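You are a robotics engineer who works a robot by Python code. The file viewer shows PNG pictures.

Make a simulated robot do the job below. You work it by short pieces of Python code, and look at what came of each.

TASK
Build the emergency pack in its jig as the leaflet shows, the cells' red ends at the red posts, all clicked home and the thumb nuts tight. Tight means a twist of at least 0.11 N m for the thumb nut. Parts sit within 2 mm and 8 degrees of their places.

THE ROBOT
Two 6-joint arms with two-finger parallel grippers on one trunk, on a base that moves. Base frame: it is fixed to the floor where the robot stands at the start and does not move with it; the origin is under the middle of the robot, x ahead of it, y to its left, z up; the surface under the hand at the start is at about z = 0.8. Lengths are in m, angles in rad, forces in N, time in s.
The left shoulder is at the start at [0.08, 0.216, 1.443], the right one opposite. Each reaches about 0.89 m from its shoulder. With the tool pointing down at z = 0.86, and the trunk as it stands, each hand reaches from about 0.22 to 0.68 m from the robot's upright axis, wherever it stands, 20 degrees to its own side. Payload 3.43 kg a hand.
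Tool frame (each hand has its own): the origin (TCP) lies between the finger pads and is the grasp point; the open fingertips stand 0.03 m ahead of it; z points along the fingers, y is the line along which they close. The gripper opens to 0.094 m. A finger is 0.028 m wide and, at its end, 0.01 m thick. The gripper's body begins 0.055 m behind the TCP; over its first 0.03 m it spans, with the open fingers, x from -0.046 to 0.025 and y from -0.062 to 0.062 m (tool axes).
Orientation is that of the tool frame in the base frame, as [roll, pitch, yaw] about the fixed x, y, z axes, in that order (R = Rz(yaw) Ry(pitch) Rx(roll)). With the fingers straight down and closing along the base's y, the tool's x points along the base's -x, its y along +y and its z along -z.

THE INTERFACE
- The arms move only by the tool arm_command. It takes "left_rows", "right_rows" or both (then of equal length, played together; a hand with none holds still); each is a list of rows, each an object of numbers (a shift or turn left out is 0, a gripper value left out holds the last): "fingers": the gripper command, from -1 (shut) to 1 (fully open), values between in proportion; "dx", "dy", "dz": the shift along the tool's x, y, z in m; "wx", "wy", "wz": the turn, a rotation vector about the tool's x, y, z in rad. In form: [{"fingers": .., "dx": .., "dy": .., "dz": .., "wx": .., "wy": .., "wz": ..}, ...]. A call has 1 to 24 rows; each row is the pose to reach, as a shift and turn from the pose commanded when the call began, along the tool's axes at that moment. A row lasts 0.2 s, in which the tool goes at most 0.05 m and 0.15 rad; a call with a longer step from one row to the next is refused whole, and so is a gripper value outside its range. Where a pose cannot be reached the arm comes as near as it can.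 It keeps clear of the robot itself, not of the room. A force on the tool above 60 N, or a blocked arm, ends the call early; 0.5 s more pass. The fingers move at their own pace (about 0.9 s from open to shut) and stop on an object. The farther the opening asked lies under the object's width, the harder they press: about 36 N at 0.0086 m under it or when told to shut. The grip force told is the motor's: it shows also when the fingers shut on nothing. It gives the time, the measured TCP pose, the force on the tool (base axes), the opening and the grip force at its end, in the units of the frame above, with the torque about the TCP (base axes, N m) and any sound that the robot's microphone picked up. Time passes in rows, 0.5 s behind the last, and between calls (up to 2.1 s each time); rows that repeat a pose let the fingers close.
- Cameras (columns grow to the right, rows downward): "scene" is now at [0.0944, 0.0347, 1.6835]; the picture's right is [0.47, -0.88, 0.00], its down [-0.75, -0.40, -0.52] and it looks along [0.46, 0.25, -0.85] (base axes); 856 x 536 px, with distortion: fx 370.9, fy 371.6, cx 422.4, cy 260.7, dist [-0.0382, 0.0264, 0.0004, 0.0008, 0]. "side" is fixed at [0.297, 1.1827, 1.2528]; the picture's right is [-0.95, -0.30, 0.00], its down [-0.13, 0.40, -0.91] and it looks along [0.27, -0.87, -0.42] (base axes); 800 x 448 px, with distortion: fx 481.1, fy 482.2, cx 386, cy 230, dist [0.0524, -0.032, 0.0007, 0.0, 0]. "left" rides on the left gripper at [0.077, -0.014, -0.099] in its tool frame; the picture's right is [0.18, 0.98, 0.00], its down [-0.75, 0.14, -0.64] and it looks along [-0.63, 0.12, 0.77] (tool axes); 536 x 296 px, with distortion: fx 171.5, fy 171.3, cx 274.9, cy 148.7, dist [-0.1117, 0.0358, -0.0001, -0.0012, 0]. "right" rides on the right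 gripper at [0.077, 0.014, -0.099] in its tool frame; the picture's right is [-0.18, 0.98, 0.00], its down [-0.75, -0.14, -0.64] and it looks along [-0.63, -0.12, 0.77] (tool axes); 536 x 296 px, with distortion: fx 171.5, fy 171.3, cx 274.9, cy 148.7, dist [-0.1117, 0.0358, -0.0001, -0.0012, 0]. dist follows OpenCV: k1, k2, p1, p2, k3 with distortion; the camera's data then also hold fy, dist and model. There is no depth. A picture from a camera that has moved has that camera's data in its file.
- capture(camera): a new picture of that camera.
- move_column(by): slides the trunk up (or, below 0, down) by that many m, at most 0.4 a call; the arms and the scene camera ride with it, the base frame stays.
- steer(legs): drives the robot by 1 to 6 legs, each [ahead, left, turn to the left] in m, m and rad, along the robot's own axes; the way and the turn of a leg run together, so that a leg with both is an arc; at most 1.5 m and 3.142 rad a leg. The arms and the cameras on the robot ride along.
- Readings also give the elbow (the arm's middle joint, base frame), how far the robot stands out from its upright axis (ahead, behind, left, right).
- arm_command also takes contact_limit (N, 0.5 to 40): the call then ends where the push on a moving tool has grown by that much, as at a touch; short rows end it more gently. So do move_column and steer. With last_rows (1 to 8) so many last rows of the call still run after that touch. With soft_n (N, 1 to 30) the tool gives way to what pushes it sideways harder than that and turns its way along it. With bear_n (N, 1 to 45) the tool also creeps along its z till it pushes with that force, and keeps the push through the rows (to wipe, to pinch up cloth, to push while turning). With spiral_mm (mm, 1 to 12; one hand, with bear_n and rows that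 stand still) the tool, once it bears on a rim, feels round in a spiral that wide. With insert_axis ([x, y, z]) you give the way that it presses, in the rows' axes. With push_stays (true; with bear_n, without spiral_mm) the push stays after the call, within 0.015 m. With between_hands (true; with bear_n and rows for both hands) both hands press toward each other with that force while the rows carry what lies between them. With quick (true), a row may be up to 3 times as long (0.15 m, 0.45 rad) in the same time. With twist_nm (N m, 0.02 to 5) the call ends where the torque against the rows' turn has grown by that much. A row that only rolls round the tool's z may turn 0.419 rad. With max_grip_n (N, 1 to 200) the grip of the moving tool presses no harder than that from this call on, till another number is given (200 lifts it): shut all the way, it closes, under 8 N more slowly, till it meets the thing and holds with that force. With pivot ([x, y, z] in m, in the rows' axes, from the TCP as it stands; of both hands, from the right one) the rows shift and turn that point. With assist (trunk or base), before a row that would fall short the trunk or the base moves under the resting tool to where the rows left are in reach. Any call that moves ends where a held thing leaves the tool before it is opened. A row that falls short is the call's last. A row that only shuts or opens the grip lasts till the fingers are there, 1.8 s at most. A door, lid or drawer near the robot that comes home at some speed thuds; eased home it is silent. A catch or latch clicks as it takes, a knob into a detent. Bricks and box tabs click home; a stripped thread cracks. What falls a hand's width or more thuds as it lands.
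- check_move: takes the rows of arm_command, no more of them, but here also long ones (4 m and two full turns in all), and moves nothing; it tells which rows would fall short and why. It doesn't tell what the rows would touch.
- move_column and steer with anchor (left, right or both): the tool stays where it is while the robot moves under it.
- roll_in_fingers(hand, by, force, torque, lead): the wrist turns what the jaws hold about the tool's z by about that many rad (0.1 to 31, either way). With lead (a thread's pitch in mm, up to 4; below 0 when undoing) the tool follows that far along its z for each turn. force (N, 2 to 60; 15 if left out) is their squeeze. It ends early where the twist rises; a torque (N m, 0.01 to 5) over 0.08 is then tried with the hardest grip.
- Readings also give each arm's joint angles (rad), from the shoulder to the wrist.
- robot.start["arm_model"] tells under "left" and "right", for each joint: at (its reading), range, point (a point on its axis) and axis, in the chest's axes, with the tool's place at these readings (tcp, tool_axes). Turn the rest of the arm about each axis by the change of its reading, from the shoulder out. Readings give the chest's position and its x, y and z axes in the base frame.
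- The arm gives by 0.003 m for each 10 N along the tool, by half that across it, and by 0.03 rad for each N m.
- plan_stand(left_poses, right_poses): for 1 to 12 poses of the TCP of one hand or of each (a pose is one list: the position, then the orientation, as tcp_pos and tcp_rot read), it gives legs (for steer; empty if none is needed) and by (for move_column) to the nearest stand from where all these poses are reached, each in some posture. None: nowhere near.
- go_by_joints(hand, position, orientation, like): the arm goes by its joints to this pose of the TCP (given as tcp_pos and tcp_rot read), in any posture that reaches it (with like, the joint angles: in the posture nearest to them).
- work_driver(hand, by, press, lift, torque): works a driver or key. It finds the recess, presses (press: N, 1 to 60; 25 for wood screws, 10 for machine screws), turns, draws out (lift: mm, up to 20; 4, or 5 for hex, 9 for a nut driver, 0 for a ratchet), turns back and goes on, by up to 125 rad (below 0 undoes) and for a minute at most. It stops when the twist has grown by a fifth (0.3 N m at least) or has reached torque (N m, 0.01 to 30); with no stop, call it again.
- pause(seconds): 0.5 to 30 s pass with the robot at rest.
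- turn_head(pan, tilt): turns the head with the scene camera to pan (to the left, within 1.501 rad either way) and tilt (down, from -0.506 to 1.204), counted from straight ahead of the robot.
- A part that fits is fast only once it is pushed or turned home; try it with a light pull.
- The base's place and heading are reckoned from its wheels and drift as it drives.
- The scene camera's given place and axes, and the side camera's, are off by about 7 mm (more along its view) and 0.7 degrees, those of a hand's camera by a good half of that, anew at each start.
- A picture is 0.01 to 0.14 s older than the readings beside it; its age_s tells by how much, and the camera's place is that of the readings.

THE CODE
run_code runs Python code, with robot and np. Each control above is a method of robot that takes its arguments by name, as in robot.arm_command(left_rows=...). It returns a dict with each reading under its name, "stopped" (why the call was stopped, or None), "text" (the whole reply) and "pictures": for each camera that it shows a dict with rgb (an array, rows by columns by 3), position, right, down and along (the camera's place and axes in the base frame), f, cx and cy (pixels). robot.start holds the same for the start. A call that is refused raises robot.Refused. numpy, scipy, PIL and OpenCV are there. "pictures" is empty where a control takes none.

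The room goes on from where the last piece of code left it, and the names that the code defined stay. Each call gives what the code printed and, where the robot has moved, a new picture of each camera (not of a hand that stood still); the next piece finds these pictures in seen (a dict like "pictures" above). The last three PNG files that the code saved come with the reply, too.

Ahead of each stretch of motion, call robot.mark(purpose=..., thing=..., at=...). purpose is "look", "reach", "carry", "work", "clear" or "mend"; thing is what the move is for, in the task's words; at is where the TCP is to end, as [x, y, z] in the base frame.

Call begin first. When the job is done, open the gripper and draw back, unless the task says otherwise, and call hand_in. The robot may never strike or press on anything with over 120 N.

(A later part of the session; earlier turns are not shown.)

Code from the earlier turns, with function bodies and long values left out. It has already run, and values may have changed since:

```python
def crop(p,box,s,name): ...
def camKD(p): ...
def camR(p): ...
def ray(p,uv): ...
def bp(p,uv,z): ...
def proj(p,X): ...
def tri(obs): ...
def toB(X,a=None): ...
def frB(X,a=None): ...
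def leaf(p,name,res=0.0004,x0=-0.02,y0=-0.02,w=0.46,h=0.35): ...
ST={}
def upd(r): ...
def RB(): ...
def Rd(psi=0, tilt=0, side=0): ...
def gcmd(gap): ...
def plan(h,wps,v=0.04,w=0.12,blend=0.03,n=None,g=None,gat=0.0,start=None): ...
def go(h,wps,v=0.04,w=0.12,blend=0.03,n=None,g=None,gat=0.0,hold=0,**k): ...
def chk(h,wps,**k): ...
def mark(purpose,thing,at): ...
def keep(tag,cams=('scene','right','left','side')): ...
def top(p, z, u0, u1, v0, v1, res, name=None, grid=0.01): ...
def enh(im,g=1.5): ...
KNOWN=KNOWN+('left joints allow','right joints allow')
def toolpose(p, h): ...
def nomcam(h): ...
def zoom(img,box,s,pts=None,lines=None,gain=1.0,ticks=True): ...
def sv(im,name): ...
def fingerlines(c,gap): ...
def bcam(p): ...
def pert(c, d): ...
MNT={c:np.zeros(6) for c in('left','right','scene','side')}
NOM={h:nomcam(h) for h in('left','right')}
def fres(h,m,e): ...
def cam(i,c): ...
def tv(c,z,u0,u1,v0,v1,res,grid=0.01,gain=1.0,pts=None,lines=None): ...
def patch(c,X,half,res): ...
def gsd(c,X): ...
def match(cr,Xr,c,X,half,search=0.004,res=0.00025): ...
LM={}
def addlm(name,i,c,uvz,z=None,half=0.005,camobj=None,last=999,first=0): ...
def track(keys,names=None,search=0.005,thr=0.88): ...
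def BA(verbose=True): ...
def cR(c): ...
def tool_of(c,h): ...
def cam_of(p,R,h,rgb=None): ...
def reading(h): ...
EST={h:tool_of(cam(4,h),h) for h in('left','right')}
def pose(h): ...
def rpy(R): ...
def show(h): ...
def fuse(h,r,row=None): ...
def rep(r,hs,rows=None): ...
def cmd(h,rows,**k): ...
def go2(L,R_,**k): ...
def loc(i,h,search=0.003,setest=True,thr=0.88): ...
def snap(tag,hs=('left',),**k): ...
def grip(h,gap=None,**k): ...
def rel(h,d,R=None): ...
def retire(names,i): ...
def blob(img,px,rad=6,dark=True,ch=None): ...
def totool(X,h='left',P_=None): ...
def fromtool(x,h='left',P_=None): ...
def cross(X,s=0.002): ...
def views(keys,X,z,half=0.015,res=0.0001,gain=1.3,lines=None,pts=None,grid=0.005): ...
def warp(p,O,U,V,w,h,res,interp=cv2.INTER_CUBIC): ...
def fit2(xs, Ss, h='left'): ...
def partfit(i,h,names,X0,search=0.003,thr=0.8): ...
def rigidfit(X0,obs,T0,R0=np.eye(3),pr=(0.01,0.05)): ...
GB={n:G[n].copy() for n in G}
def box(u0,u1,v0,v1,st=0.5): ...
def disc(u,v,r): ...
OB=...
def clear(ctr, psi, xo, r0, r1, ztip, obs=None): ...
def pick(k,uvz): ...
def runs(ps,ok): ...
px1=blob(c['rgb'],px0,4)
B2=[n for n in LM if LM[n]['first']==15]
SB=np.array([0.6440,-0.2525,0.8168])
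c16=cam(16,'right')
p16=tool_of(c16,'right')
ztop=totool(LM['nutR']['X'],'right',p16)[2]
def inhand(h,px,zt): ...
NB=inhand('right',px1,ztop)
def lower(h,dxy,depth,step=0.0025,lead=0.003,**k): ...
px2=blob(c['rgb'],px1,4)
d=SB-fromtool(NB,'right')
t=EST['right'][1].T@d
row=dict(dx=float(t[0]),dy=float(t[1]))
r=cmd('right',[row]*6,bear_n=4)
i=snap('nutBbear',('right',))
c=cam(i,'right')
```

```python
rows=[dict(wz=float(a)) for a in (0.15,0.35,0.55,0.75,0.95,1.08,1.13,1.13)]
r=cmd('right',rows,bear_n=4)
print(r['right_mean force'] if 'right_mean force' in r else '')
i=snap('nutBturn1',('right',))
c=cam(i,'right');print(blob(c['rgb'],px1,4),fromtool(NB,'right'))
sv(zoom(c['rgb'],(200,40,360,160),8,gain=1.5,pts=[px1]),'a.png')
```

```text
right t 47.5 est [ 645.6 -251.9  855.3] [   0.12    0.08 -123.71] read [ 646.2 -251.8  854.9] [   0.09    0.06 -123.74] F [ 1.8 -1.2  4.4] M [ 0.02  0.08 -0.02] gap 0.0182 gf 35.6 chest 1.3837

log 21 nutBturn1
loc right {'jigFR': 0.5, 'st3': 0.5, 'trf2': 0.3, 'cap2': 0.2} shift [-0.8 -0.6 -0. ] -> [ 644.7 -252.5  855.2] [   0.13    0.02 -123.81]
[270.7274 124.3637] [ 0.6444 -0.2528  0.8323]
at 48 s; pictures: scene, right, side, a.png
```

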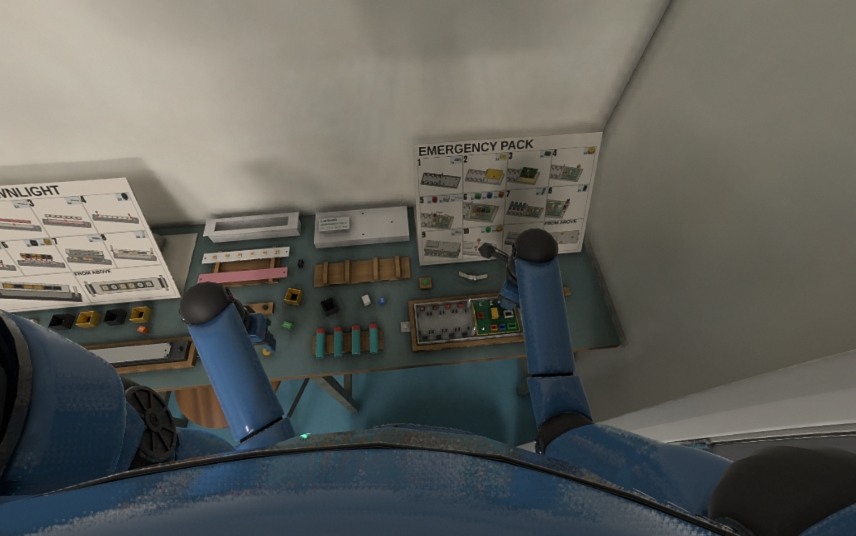

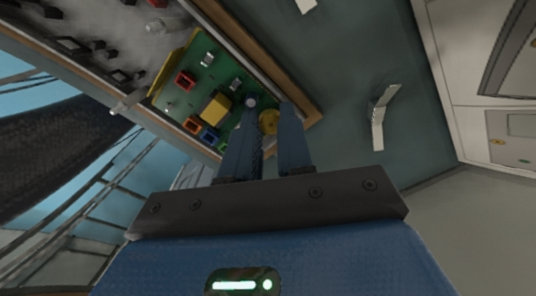

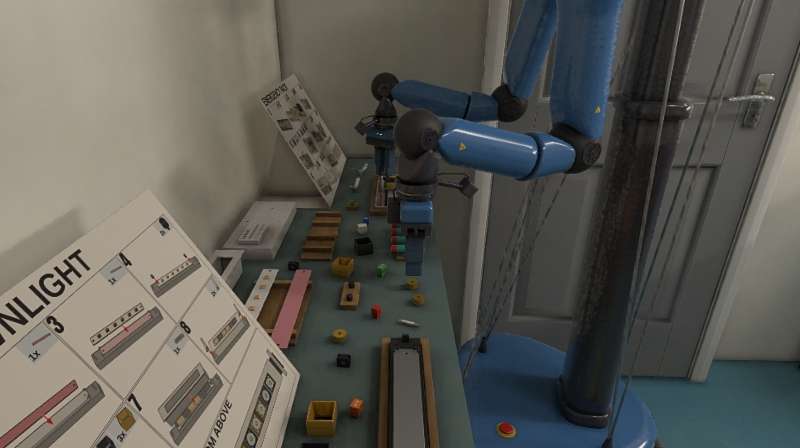

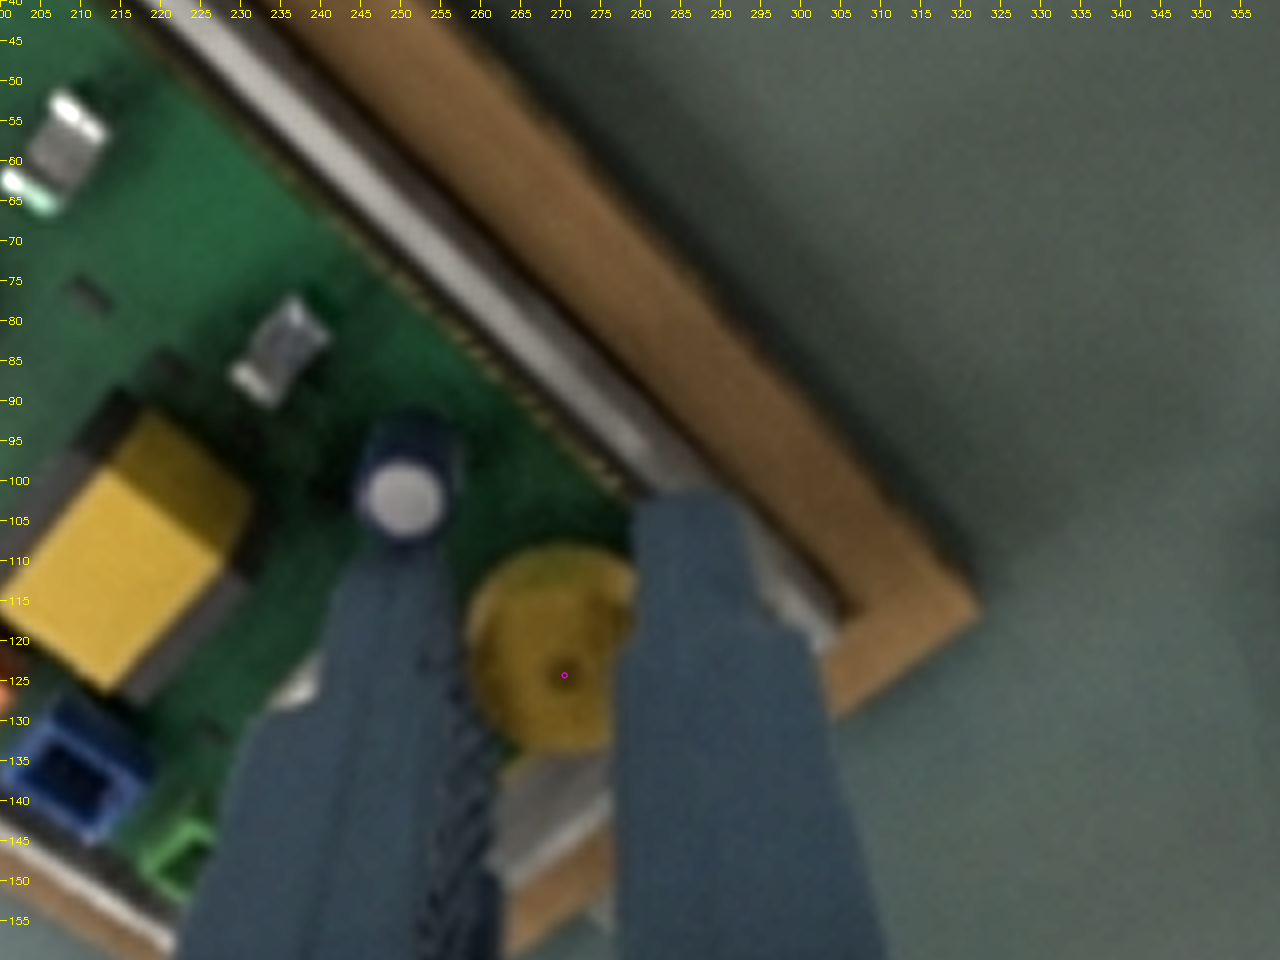

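```python
ps=np.arange(-180,0,1);print(runs(ps,[clear(np.array([644.4,-252.6]),p,0,10,22,824)[0]>0.7 for p in ps]))
def tz(h): # twist about the tool's z, against a clockwise turn
    return float(toB(ST[h+'_torque'])[2])
def quiet(h,rows,**k):
    r=robot.arm_command(**{h+'_rows':rows},**k);upd(r)
    fuse(h,r,rows[-1] if not r.get('stopped') and 'bear_n' not in k else None)
    ex=[l for l in r['text'].split('\n') if not l.startswith(KNOWN)]
    if ex: print('>>',ex)
    return r
def back(h,ang,up=0.0,gopen=0.0235,gshut=0.0165):
    rows=[dict(fingers=gcmd(gopen))]+[dict(wz=-ang*f,dz=-up*f) for f in(0.3,0.66,0.92,1.0)]+[dict(wz=-ang,dz=-up,fingers=gcmd(gshut))]
    return quiet(h,rows)
def fwd(h,ang,down=0.0,tw=0.09):
    rows=[dict(wz=ang*f,dz=down*f) for f in(0.2,0.47,0.74,0.92,1.0)]
    r=quiet(h,rows,twist_nm=tw)
    print(h,'t',ST['t'],'psi',rpy(EST[h][1])[2],'p',(EST[h][0]*1000).round(1),'F',toB(ST[h+'_force']).round(1),'Mz',round(tz(h),3),'gap',ST[h+'_finger_gap'],ST[h+'_gripper_force'])
    return r
def nutz(i,h,S,guess):
    c=cam(i,h);px=blob(c['rgb'],proj(c,[S[0],S[1],guess]),4)
    zs=np.linspace(guess-0.006,guess+0.006,241);e=np.linalg.norm(proj(c,np.c_[np.full(241,S[0]),np.full(241,S[1]),zs])-px,axis=1)
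    return px,round(float(zs[e.argmin()]),4),round(float(e.min()),2)
print(nutz(21,'right',SB,0.832))
for k in range(2):
    back('right',1.05,up=0.0015 if k==0 else 0.0006);r=fwd('right',1.05,0.0007)
    if r.get('stopped'):break
i=snap('nutBturn3',('right',));print(nutz(i,'right',SB,0.832))
```

```text
[(-129, -57)]
(array([270.7274, 124.3637]), 0.8321, 0.81)
right t 52.2 psi -124.22 p [ 645.4 -252.1  856.1] F [ 0.8 -0.2  3.5] Mz 0.02 gap 0.0189 8.9
right t 56.2 psi -124.09 p [ 644.5 -252.5  855.2] F [-0.2  0.7  3.7] Mz 0.0 gap 0.0191 10.2
log 22 nutBturn3
loc right {'jigFR': 0.5, 'st3': 0.3, 'trf2': 0.2, 'cap2': 0.2} shift [-0.2 -0.6 -0.2] -> [ 644.3 -253.1  855. ] [   0.24    0.1  -124.13]
(array([270.5678, 123.397 ]), 0.8316, 0.95)
at 56 s; pictures: scene, side
```

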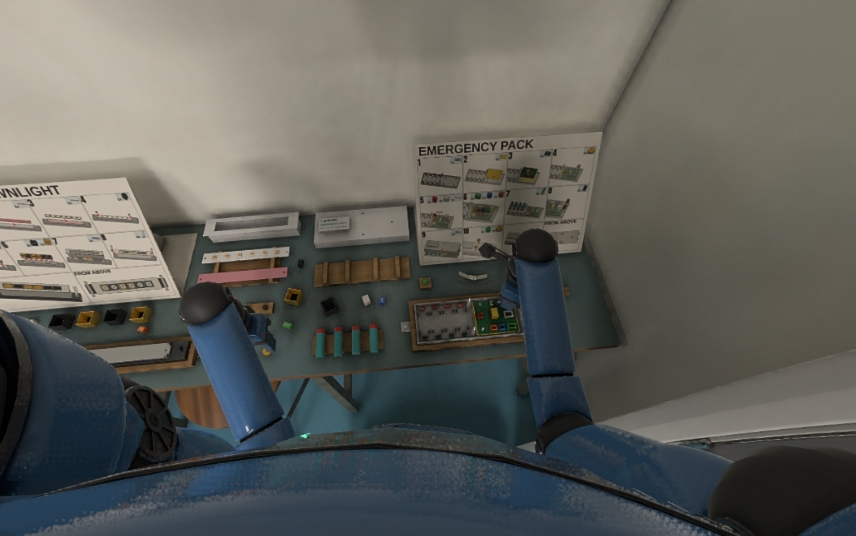

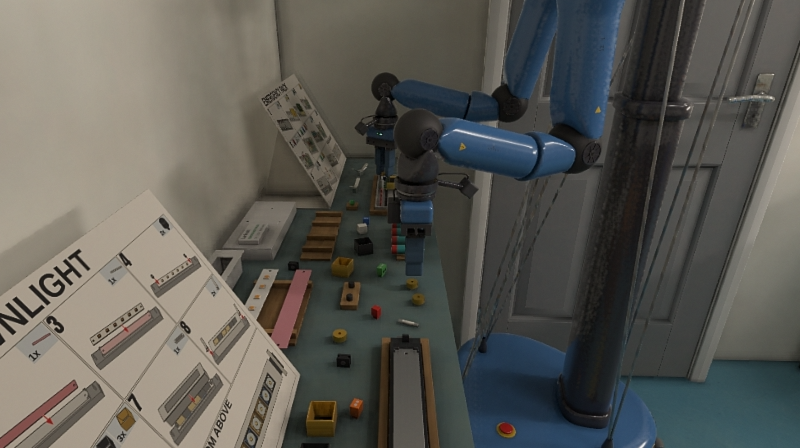

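```python
def relh(img):
    a=blob(img,(270.6,123.5),4);b=blob(img,(250.6,102.4),7,dark=False);return a.round(2),b.round(2),round(float(a[1]-b[1]),2)
print(relh(cam(21,'right')['rgb']),relh(cam(22,'right')['rgb']))
for k in range(4):
    back('right',1.05,up=0.0007);r=fwd('right',1.05,0.0007)
    print(relh(r['pictures']['right']['rgb']))
    if r.get('stopped'):break
i=snap('nutBturn7',('right',));print(nutz(i,'right',SB,0.831))
sv(np.hstack([zoom(cam(j,'right')['rgb'],(230,85,300,145),10,gain=1.8) for j in(21,i)]),'a.png')
```

```text
(array([270.73, 124.36]), array([250.24, 102.15]), 22.21) (array([270.57, 123.4 ]), array([249.69, 101.6 ]), 21.79)
right t 59.7 psi -124.14 p [ 644.9 -252.8  854.8] F [ 1.3 -0.4  2.4] Mz 0.01 gap 0.019 7.3
Traceback (most recent call last):
  File "code42", line 7, in <module>
    print(relh(r['pictures']['right']['rgb']))
               ~~~~~~~~~~~~~^^^^^^^^^
KeyError: 'right'
at 60 s; pictures: scene, side
```

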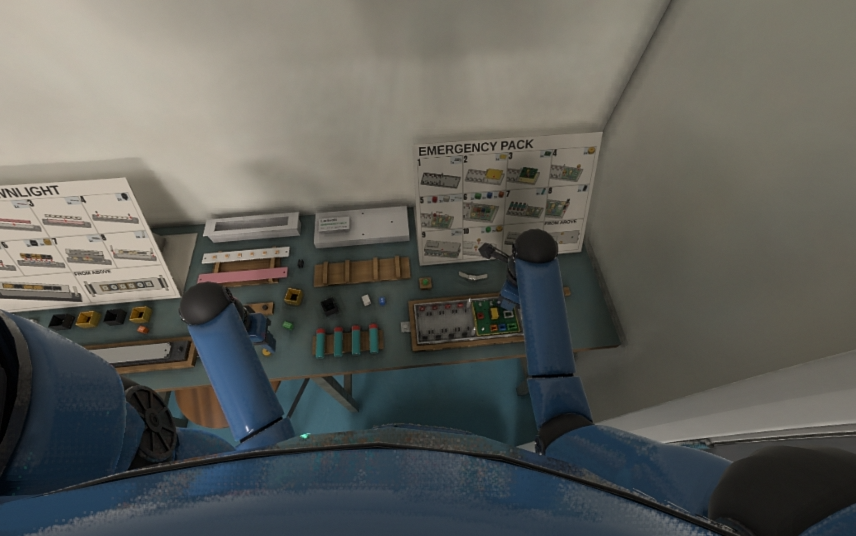

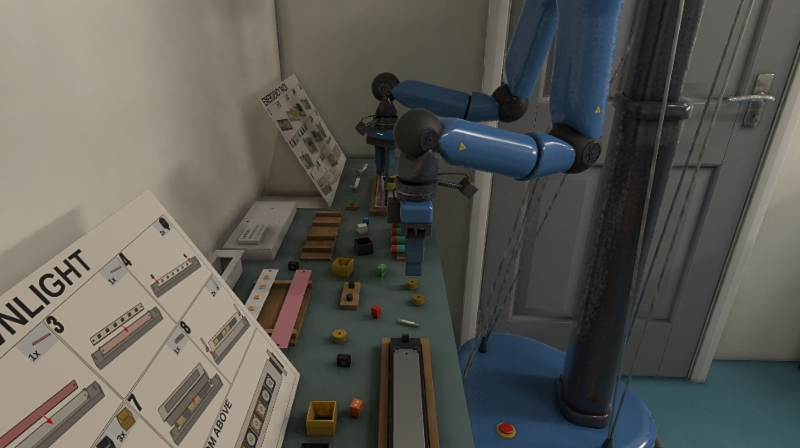

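```python
def pic(h): return robot.capture(camera=h)['pictures'][h]['rgb']
print(relh(pic('right')))
for k in range(4):
    back('right',1.05,up=0.0007);r=fwd('right',1.05,0.0007)
    print(relh(pic('right')))
    if r.get('stopped'):break
i=snap('nutBturn8',('right',));print(nutz(i,'right',SB,0.831))
sv(np.hstack([zoom(cam(j,'right')['rgb'],(230,85,300,145),10,gain=1.8) for j in(21,i)]),'a.png')
```

```text
(array([270.56, 123.2 ]), array([249.68, 101.66]), 21.54)
right t 63.4 psi -124.29 p [ 645.4 -252.3  855.6] F [0.2 0.  3.1] Mz 0.01 gap 0.0188 10.6
(array([270.51, 122.91]), array([249.53, 101.82]), 21.09)
right t 67.3 psi -124.01 p [ 645.1 -252.4  854.8] F [-0.5  0.1  2.2] Mz 0.02 gap 0.019 7.8
(array([270.55, 123.37]), array([249.49, 102.31]), 21.06)
right t 71.3 psi -123.98 p [ 646.  -252.6  854.9] F [ 2.3  2.7 -0.6] Mz 0.02 gap 0.0189 9.6
(array([270.67, 124.18]), array([249.76, 102.79]), 21.4)
right t 75.2 psi -123.96 p [ 645.5 -253.1  854.7] F [ 0.4 -0.4  0.6] Mz -0.01 gap 0.0189 8.1
(array([270.61, 123.37]), array([249.2 , 102.59]), 20.78)
log 23 nutBturn8
loc right {'jigFR': 0.6, 'st3': 0.6, 'trf2': 0.4, 'cap2': 0.3} shift [-0.7  0.  -0.5] -> [ 644.8 -253.1  854.2] [   0.04   -0.2  -124.13]
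(array([270.5714, 123.4045]), 0.8303, 1.2)
at 75 s; pictures: scene, side, a.png
```

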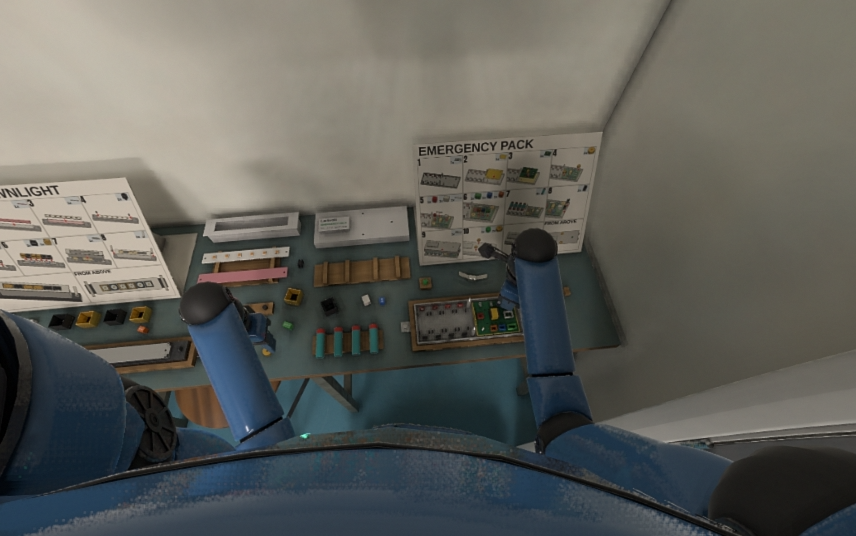

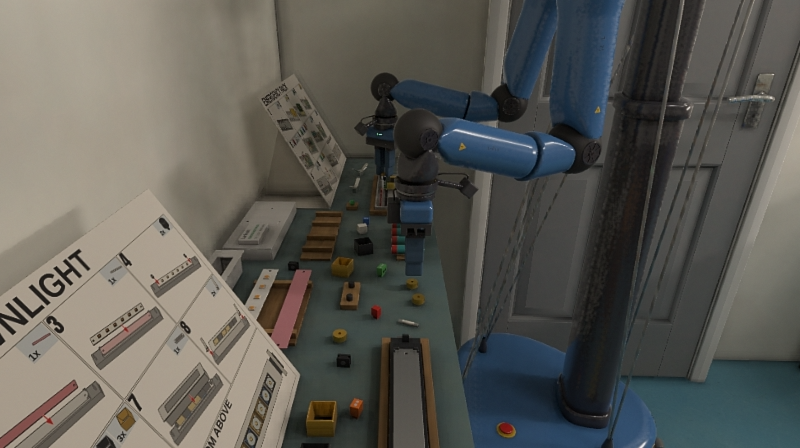

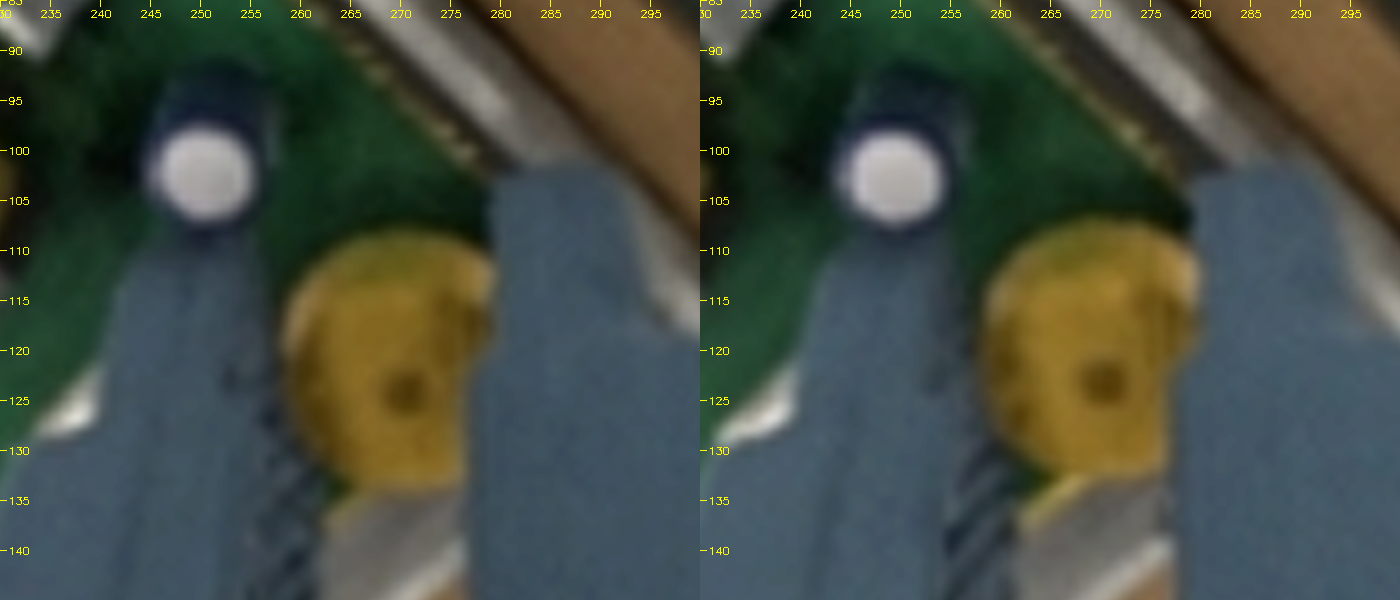

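```python
def back(h,ang,up=0.0,gopen=0.0235,gshut=0.016,dxy=(0,0)):
    t=EST[h][1].T@np.array([dxy[0],dxy[1],up])
    mk=lambda f:dict(wz=-ang*f,dx=float(t[0]*f),dy=float(t[1]*f),dz=float(t[2]*f))
    fs=(0.3,0.66,0.92,1.0) if np.hypot(*dxy)<1e-9 else (0.3,0.66,0.92,1.0)
    rows=[dict(fingers=gcmd(gopen))]+[mk(f) for f in fs]+[dict(mk(1),fingers=gcmd(gshut))]
    if np.hypot(*dxy)<1e-9:
        for q in rows[1:]: q.update(dx=0.0,dy=0.0)
    return quiet(h,rows)
for k in range(8):
    try: back('right',1.05,up=0.0009 if k==0 else 0.0006,dxy=(-0.0005,0.0004) if k==0 else (0,0))
    except robot.Refused as e:
        print('refused',e);back('right',1.05,up=0.0009)
    r=fwd('right',1.05,0.0005)
    print(relh(pic('right')))
    if r.get('stopped') or abs(tz('right'))>0.07:break
i=snap('nutBturn9',('right',));print(nutz(i,'right',SB,0.829))
```

```text
right t 79.1 psi -124.15 p [ 644.8 -252.1  855.7] F [ 2.8 -0.1 -0.4] Mz 0.05 gap 0.0188 10.4
(array([270.65, 123.07]), array([249.42, 102.41]), 20.66)
right t 82.6 psi -124.03 p [ 645.4 -252.   855.5] F [ 2.7 -1.   0.3] Mz -0.01 gap 0.0188 11.5
(array([270.73, 123.44]), array([249.46, 102.61]), 20.83)
right t 86.7 psi -123.74 p [ 645.3 -251.6  854.7] F [1.2 0.8 0.1] Mz -0.02 gap 0.0188 10.6
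(array([270.66, 123.96]), array([249.4 , 103.12]), 20.84)
right t 90.4 psi -123.89 p [ 646.  -252.2  856.5] F [ 2.1 -0.2  0.2] Mz 0.03 gap 0.0188 10.8
(array([270.7 , 122.92]), array([249.64, 102.34]), 20.58)
right t 94.2 psi -124.03 p [ 645.1 -251.1  856.5] F [ 1.7 -0.6  0.7] Mz 0.03 gap 0.0188 11.0
(array([270.62, 122.51]), array([249.32, 102.37]), 20.15)
right t 97.7 psi -123.97 p [ 645.  -252.   855.7] F [0.8 0.2 0.2] Mz 0.06 gap 0.0188 11.0
(array([270.55, 122.64]), array([249.35, 101.69]), 20.96)
right t 102.0 psi -123.88 p [ 645.1 -251.3  856.8] F [0.3 0.6 0.6] Mz -0.07 gap 0.0188 10.4
(array([270.69, 122.4 ]), array([249.53, 101.67]), 20.73)
right t 106.0 psi -123.83 p [ 645.3 -252.7  855.6] F [-0.1 -1.   0.3] Mz 0.04 gap 0.0188 11.1
(array([270.35, 121.85]), array([249.26, 101.27]), 20.58)
log 24 nutBturn9
loc right {'jigFR': 0.2, 'st3': 0.7, 'trf2': 0.4, 'cap2': 0.1} shift [-1.  -0.7 -1. ] -> [ 644.3 -253.4  854.7] [   0.01   -0.3  -123.95]
(array([270.3997, 121.9153]), 0.8296, 0.86)
at 106 s; pictures: scene, side
```

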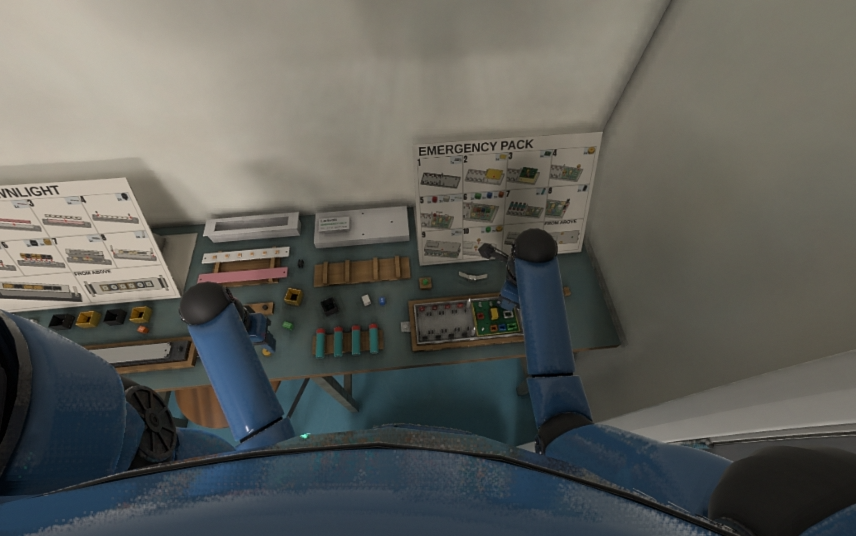

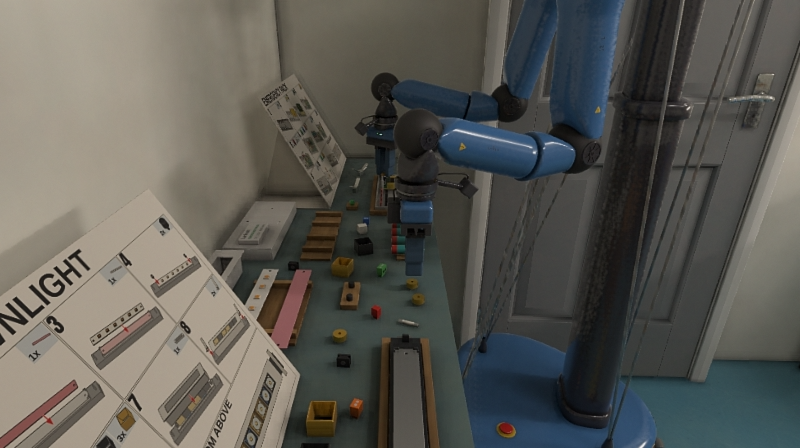

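```python
for k in range(5):
    back('right',1.05,up=0.0004,gshut=0.0143,dxy=(-0.0002,0.0004) if k==0 else (0,0))
    r=fwd('right',1.05,0.0005,tw=0.08)
    print(relh(pic('right')))
    if r.get('stopped') or abs(tz('right'))>0.09:break
i=snap('nutBturn10',('right',));print(nutz(i,'right',SB,0.829))
sv(np.hstack([zoom(cam(j,'right')['rgb'],(235,90,295,140),9,gain=2) for j in(23,24,i)]),'a.png')
```

```text
right t 109.9 psi -124.11 p [ 644.8 -251.5  854.9] F [ 1.7 -3.4 -0.5] Mz 0.03 gap 0.0187 17.1
(array([270.54, 122.81]), array([249.03, 102.45]), 20.36)
right t 113.7 psi -124.01 p [ 644.7 -251.   855.9] F [ 3.5 -1.3  0.3] Mz 0.01 gap 0.0186 17.8
(array([270.58, 122.61]), array([249.35, 102.36]), 20.25)
right t 117.7 psi -123.94 p [ 644.8 -251.   855.8] F [3.1 0.2 0.5] Mz -0.01 gap 0.0186 18.0
(array([270.94, 123.44]), array([249.86, 102.72]), 20.71)
right t 121.8 psi -123.59 p [ 645.2 -250.7  855.9] F [3.1 0.7 0.7] Mz 0.04 gap 0.0187 17.9
(array([270.49, 122.57]), array([249.68, 101.85]), 20.72)
right t 126.5 psi -123.98 p [ 644.8 -251.5  855.3] F [2.2 0.3 0. ] Mz 0.04 gap 0.019 17.1
(array([270.59, 122.95]), array([249.51, 102.48]), 20.46)
log 25 nutBturn10
loc right {'jigFR': 0.4, 'st3': 0.9, 'trf2': 0.5, 'cap2': 0.2} shift [-0.4 -1.2 -1. ] -> [ 644.4 -252.7  854.4] [   0.48    0.05 -124.12]
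(array([270.5624, 122.9535]), 0.8297, 0.72)
at 126 s; pictures: scene, side, a.png
```

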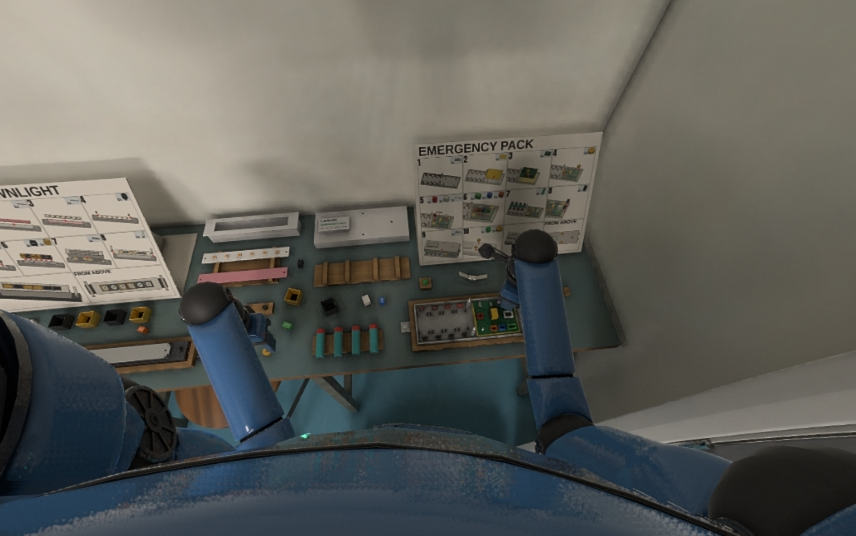

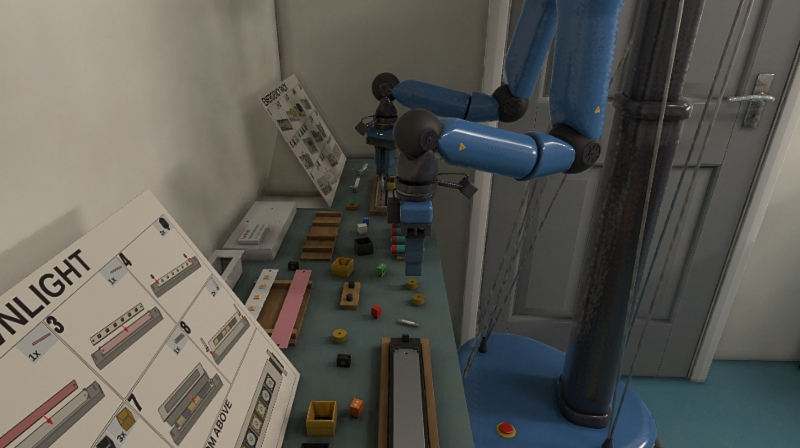

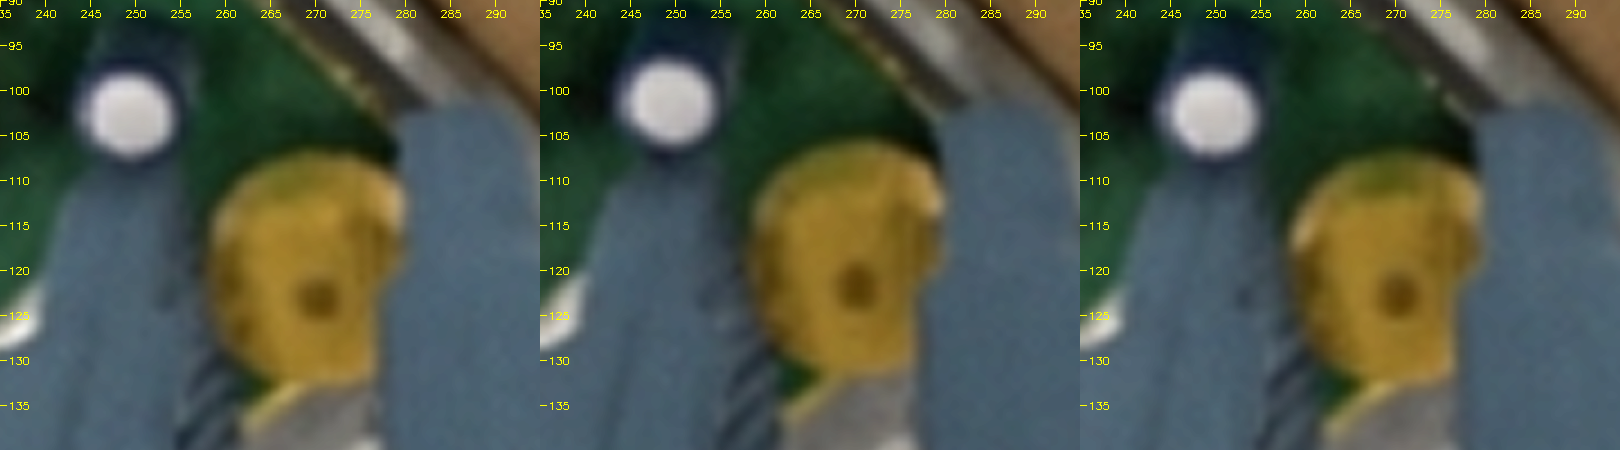

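```python
print(list(ST.keys()))
r=cmd('right',[dict(dz=-0.0008),dict(dz=-0.0016),dict(dz=-0.0016),dict(dz=-0.0016),dict(dz=-0.0016)])
print(r.get('right_mean force'),relh(pic('right')))
```

```text
['stopped', 't', 'left_tcp_pos', 'left_tcp_rot', 'left_force', 'left_torque', 'left_finger_gap', 'left_gripper_force', 'left_joint angles', 'left_elbow', 'right_tcp_pos', 'right_tcp_rot', 'right_force', 'right_torque', 'right_finger_gap', 'right_gripper_force', 'right_joint angles', 'right_elbow', 'trunk travel left (down, up)', 'robot x, y, heading', 'stands out', 'chest position', 'chest axes', 'head pan, tilt', "right joints allow a turn about the tool's z of", "left joints allow a turn about the tool's z of", 'left_mean force', 'right_mean force', 'stopped in row 8 (left hand)', 'stopped in row 8 (right hand)']
right t 127.5 est [ 644.4 -252.2  856.4] [   0.43    0.   -123.83] read [ 645.  -250.1  857. ] [   0.44   -0.06 -123.91] F [ 2.2  0.1 -0.3] M [-0.03 -0.12 -0.06] gap 0.019 gf 17.4 chest 1.3834
[2.35, 0.65, -0.73] (array([270.59, 122.91]), array([249.51, 102.47]), 20.44)
at 128 s; pictures: scene, side
```

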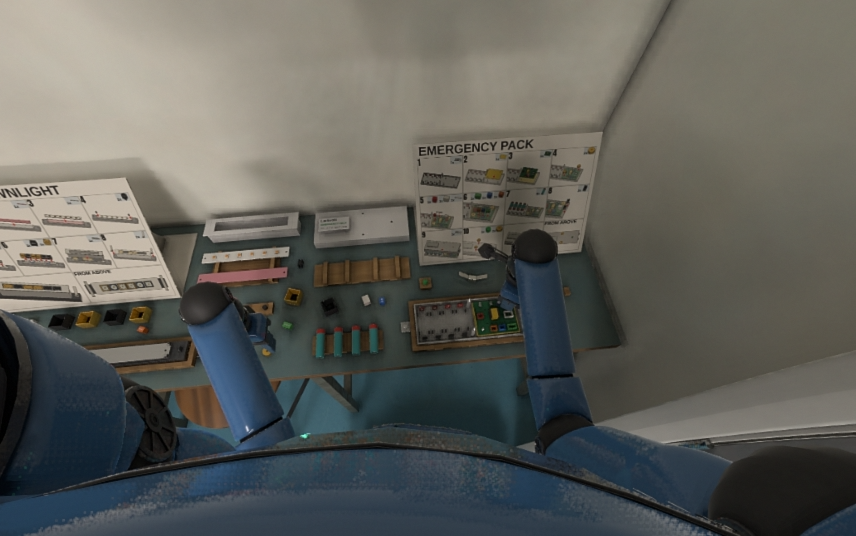

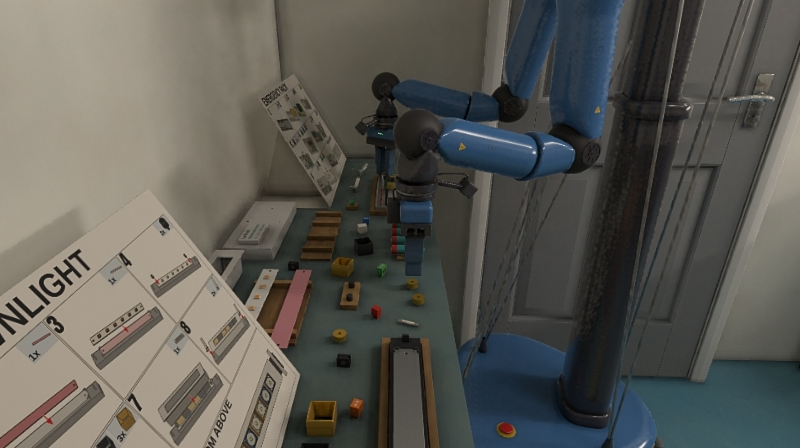

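```python
def fwdb(h,ang,bear=5,tw=0.09):
    rows=[dict(wz=ang*f) for f in(0.0,0.15,0.4,0.65,0.88,1.0)]
    r=quiet(h,rows,twist_nm=tw,bear_n=bear)
    print(h,'t',ST['t'],'psi',rpy(EST[h][1])[2],'p',(EST[h][0]*1000).round(1),'F',toB(ST[h+'_force']).round(1),'M',toB(ST[h+'_torque']).round(2),'gap',ST[h+'_finger_gap'],ST[h+'_gripper_force'])
    return r
back('right',1.05,up=-0.0008,gopen=0.0245,gshut=0.0143,dxy=(0.0005,-0.0010))
i=snap('nutBback',('right',));print(nutz(i,'right',SB,0.829));show('right')
r=fwdb('right',1.05)
print(relh(pic('right')))
j=snap('nutBturn11',('right',));print(nutz(j,'right',SB,0.829))
sv(np.hstack([zoom(cam(q,'right')['rgb'],(235,80,305,140),9,gain=2) for q in(i,j)]),'a.png')
```

```text
log 26 nutBback
loc right {'bp2': 0.2, 'st2': 0.5, 'wallNR': 0.2, 'oS2': 0.6, 'bS2': 0.4, 'trf2': 0.6, 'cap2': 0.4, 'wS2': 0.0, 'mkA': 0.4, 'mkB': 0.3} shift [ 0.2 -0.9  0.6] -> [ 645.1 -253.5  856.7] [  0.14  -0.35 -63.42]
(array([270.0048, 120.2474]), 0.8302, 0.51)
right t 130.1 est [ 645.1 -253.5  856.7] [  0.14  -0.35 -63.42] read [ 644.3 -252.4  856.1] [  0.21  -0.29 -63.4 ] F [-0.5  0.3  0.5] M [-0.02 -0.02  0.  ] gap 0.0186 gf 17.9 chest 1.3834
right t 131.7 psi -123.73 p [ 644.7 -253.4  855.8] F [-1.4 -0.3  5.5] M [0.04 0.07 0.03] gap 0.0186 17.7
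(array([270.35, 120.45]), array([249.25,  99.59]), 20.87)
log 27 nutBturn11
loc right {'jigFR': 0.1, 'st3': 0.5, 'trf2': 0.2, 'cap2': 0.2} shift [-1.2 -0.8 -0.7] -> [ 643.5 -254.2  855. ] [   0.21   -0.16 -123.79]
(array([270.214 , 120.4099]), 0.8292, 0.73)
at 132 s; pictures: scene, side, a.png
```

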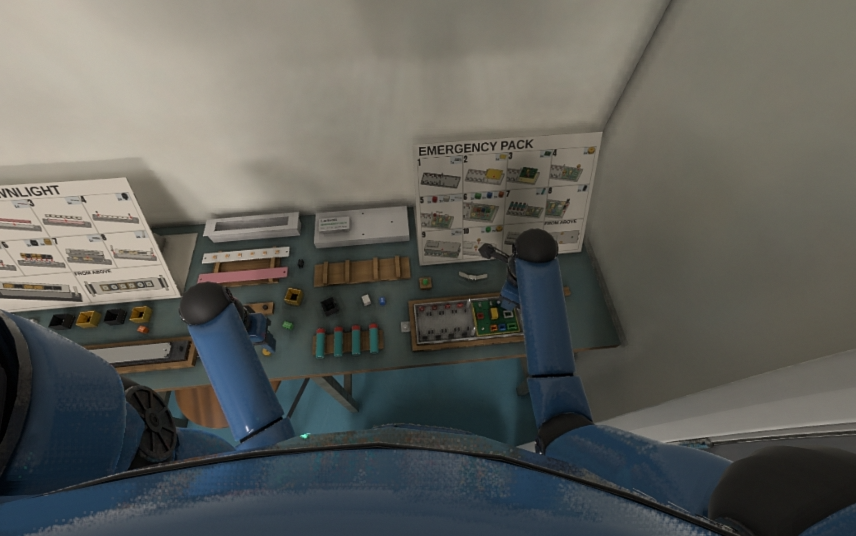

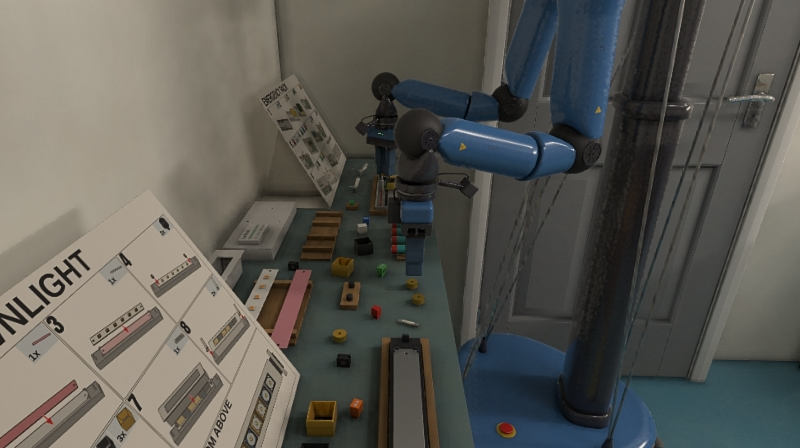

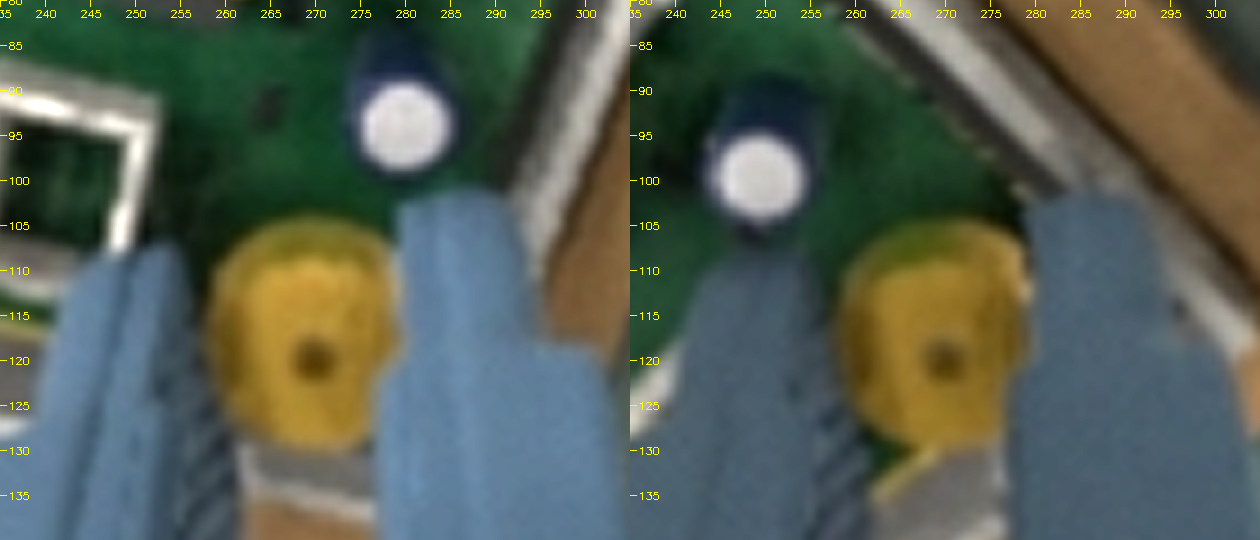

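```python
for k in range(8):
    back('right',1.05,up=0.0,gopen=0.0245,gshut=0.0143,dxy=(0.0,0.0006) if k==0 else (0,0))
    r=fwdb('right',1.05,4,tw=0.08)
    print(relh(pic('right')))
    if r.get('stopped') or abs(tz('right'))>0.1:break
i=snap('nutBturn12',('right',));print(nutz(i,'right',SB,0.829))
```

```text
right t 136.1 psi -123.56 p [ 645.1 -252.5  853.7] F [-0.1  0.1  2.9] M [0.   0.01 0.02] gap 0.0188 17.5
(array([270.28, 122.65]), array([249.31, 101.73]), 20.92)
>> ['stopped in row 3 (right hand): the torque grew by the amount asked; the commanded pose is now the measured one']
right t 139.3 psi -64.38 p [ 644.9 -252.   852.6] F [0.2 1.1 0.5] M [ 0.05 -0.01  0.01] gap 0.0188 17.3
(array([270.39, 124.27]), array([248.44,  99.82]), 24.45)
log 28 nutBturn12
loc right {'st2': 0.7, 'wallNR': 0.3, 'oS2': 0.7, 'bS2': 0.5, 'trf2': 0.5, 'cap2': 0.5, 'mkA': 0.4, 'mkB': 0.4} shift [-0.5  0.3  0.9] -> [ 644.5 -251.8  853.5] [ -0.18   0.06 -64.57]
(array([270.4419, 124.2975]), 0.8303, 0.55)
at 139 s; pictures: scene, right, side
```

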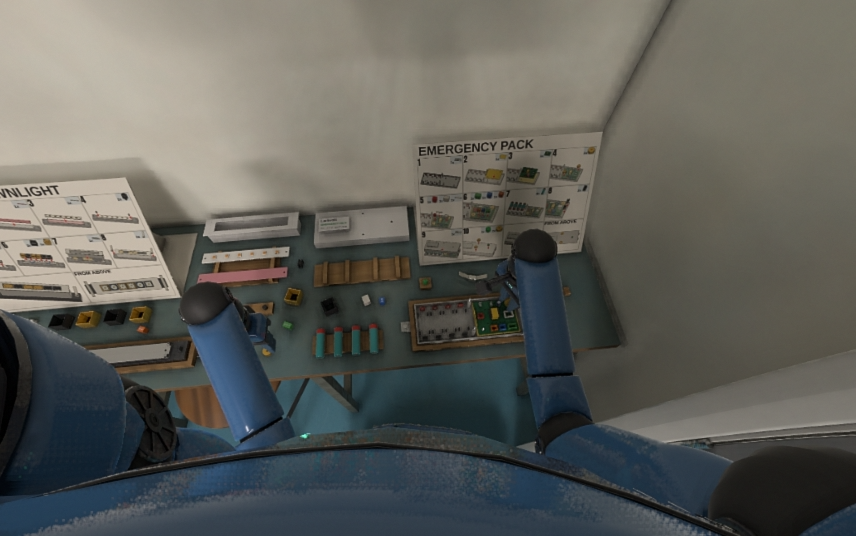

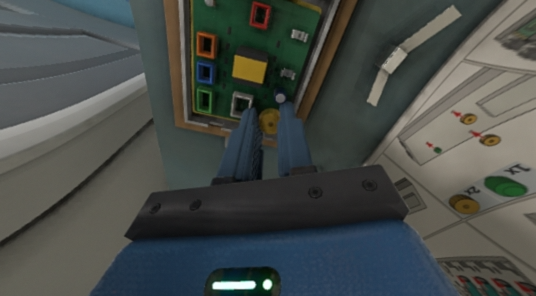

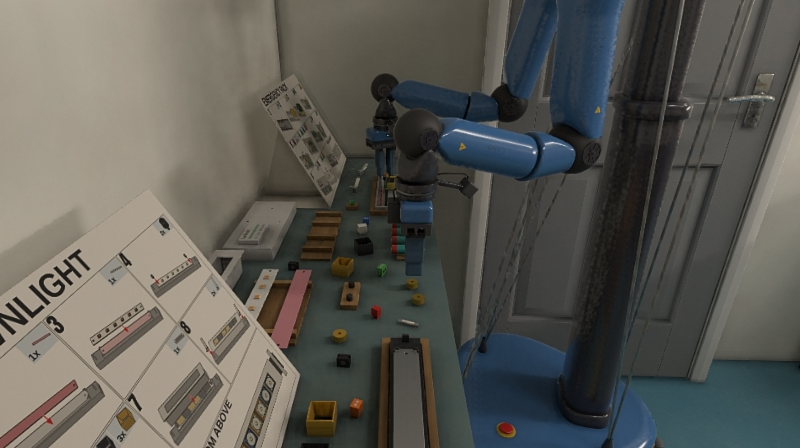

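```python
r=quiet('right',[dict(fingers=gcmd(0.0245)),dict(dz=-0.0028),dict(dz=-0.0028),dict(dz=-0.0028,fingers=gcmd(0.0143))])
i=snap('nutBregrip',('right',));print(nutz(i,'right',SB,0.829));show('right')
rows=[dict(wz=0.03*(j+1)+0.004*j*j) for j in range(13)];print(rows[-1])
r=cmd('right',rows,twist_nm=0.13)
```

```text
log 29 nutBregrip
loc right {'st2': 1.2, 'wallNR': 0.1, 'oS2': 0.5, 'bS2': 0.3, 'trf2': 0.4, 'cap2': 0.4, 'mkA': 0.5, 'mkB': 0.3} shift [ 0.5 -0.6  0.4] -> [ 645.  -252.6  856.6] [ -0.23  -0.   -64.67]
(array([270.5194, 121.4519]), 0.8304, 0.95)
right t 144.0 est [ 645.  -252.6  856.6] [ -0.23  -0.   -64.67] read [ 645.1 -252.8  856.4] [ -0.38  -0.06 -64.61] F [-0.4 -1.7  3.6] M [-0.    0.03  0.  ] gap 0.0185 gf 17.4 chest 1.3843
{'wz': 0.9660000000000001}
right t 147.0 est [ 645.  -252.5  855.8] [  -0.19   -0.07 -119.88] read [ 645.2 -252.6  856.3] [  -0.21   -0.06 -119.84] F [-1.  -0.2  2.2] M [-0.02 -0.04  0.01] gap 0.0185 gf 17.8 chest 1.3842
at 147 s; pictures: scene, right, side
```

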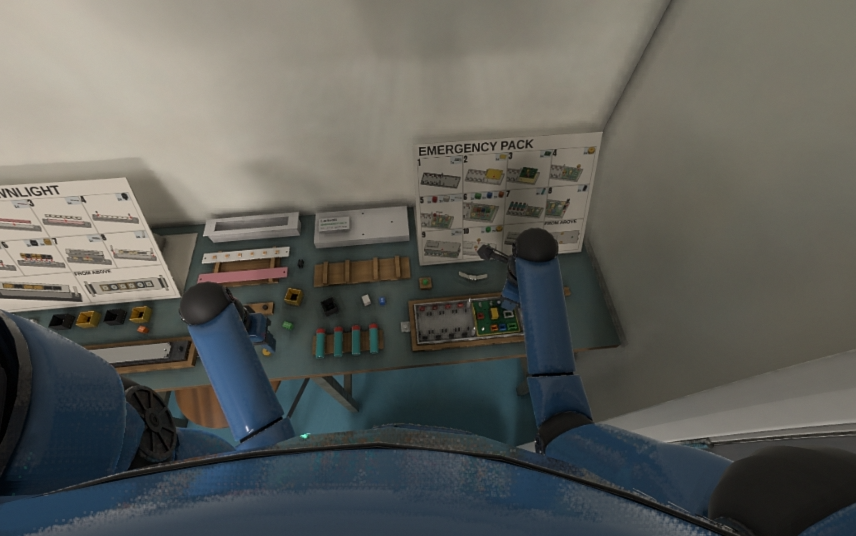

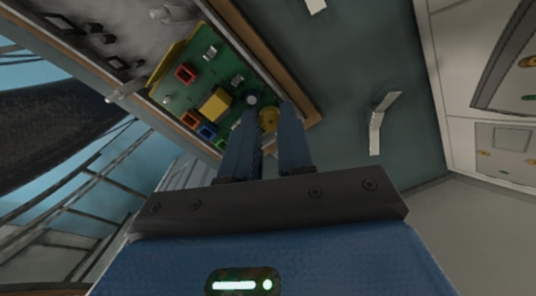

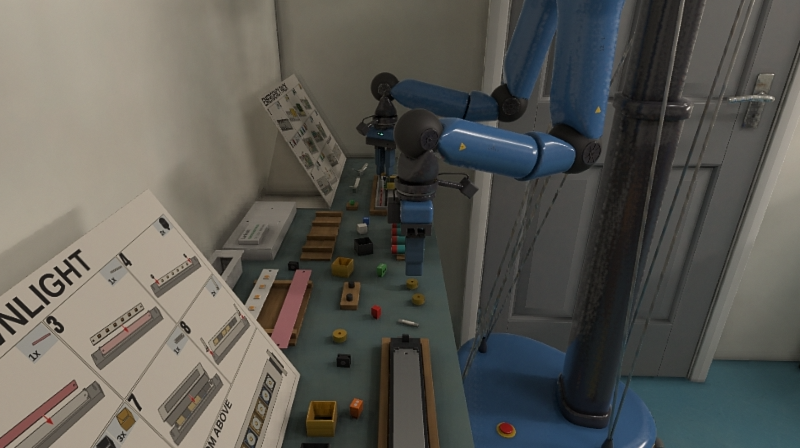

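```python
i0=snap('prepull',('right',));print(nutz(i0,'right',SB,0.829))
r=cmd('right',[dict(dz=-0.001*j) for j in (1,2,3,4,4.5)]+[dict(dz=-0.0045)]*2,contact_limit=7)
print(r.get('right_mean force'))
i=snap('pull',('right',));print(nutz(i,'right',SB,0.831))
sv(np.hstack([zoom(cam(q,'right')['rgb'],(235,80,305,140),9,gain=2) for q in(i0,i)]),'a.png')
```

```text
log 30 prepull
loc right {'jigFR': 0.4, 'st3': 0.5, 'trf2': 0.5, 'cap2': 0.1} shift [-0.8 -0.9 -0.5] -> [ 644.3 -253.5  855.4] [  -0.17   -0.12 -119.98]
(array([270.5842, 121.4584]), 0.8296, 0.91)
right t 148.6 est [ 644.7 -253.1  857.7] [  -0.14   -0.1  -119.93] read [ 645.9 -252.1  857.7] [  -0.09   -0.06 -119.9 ] F [-0.5  1.2 -1.2] M [-0.06 -0.11  0.03] gap 0.0185 gf 17.8 chest 1.3825
[-0.03, 0.26, -1.88]
log 31 pull
loc right {'jigFR': 0.4, 'st3': 0.5, 'trf2': 0.8, 'cap2': 0.2} shift [-0.  -0.2 -0.8] -> [ 644.7 -253.3  857. ] [  -0.08   -0.13 -120.06]
(array([270.5073, 121.4506]), 0.8306, 1.09)
at 149 s; pictures: scene, side, a.png
```

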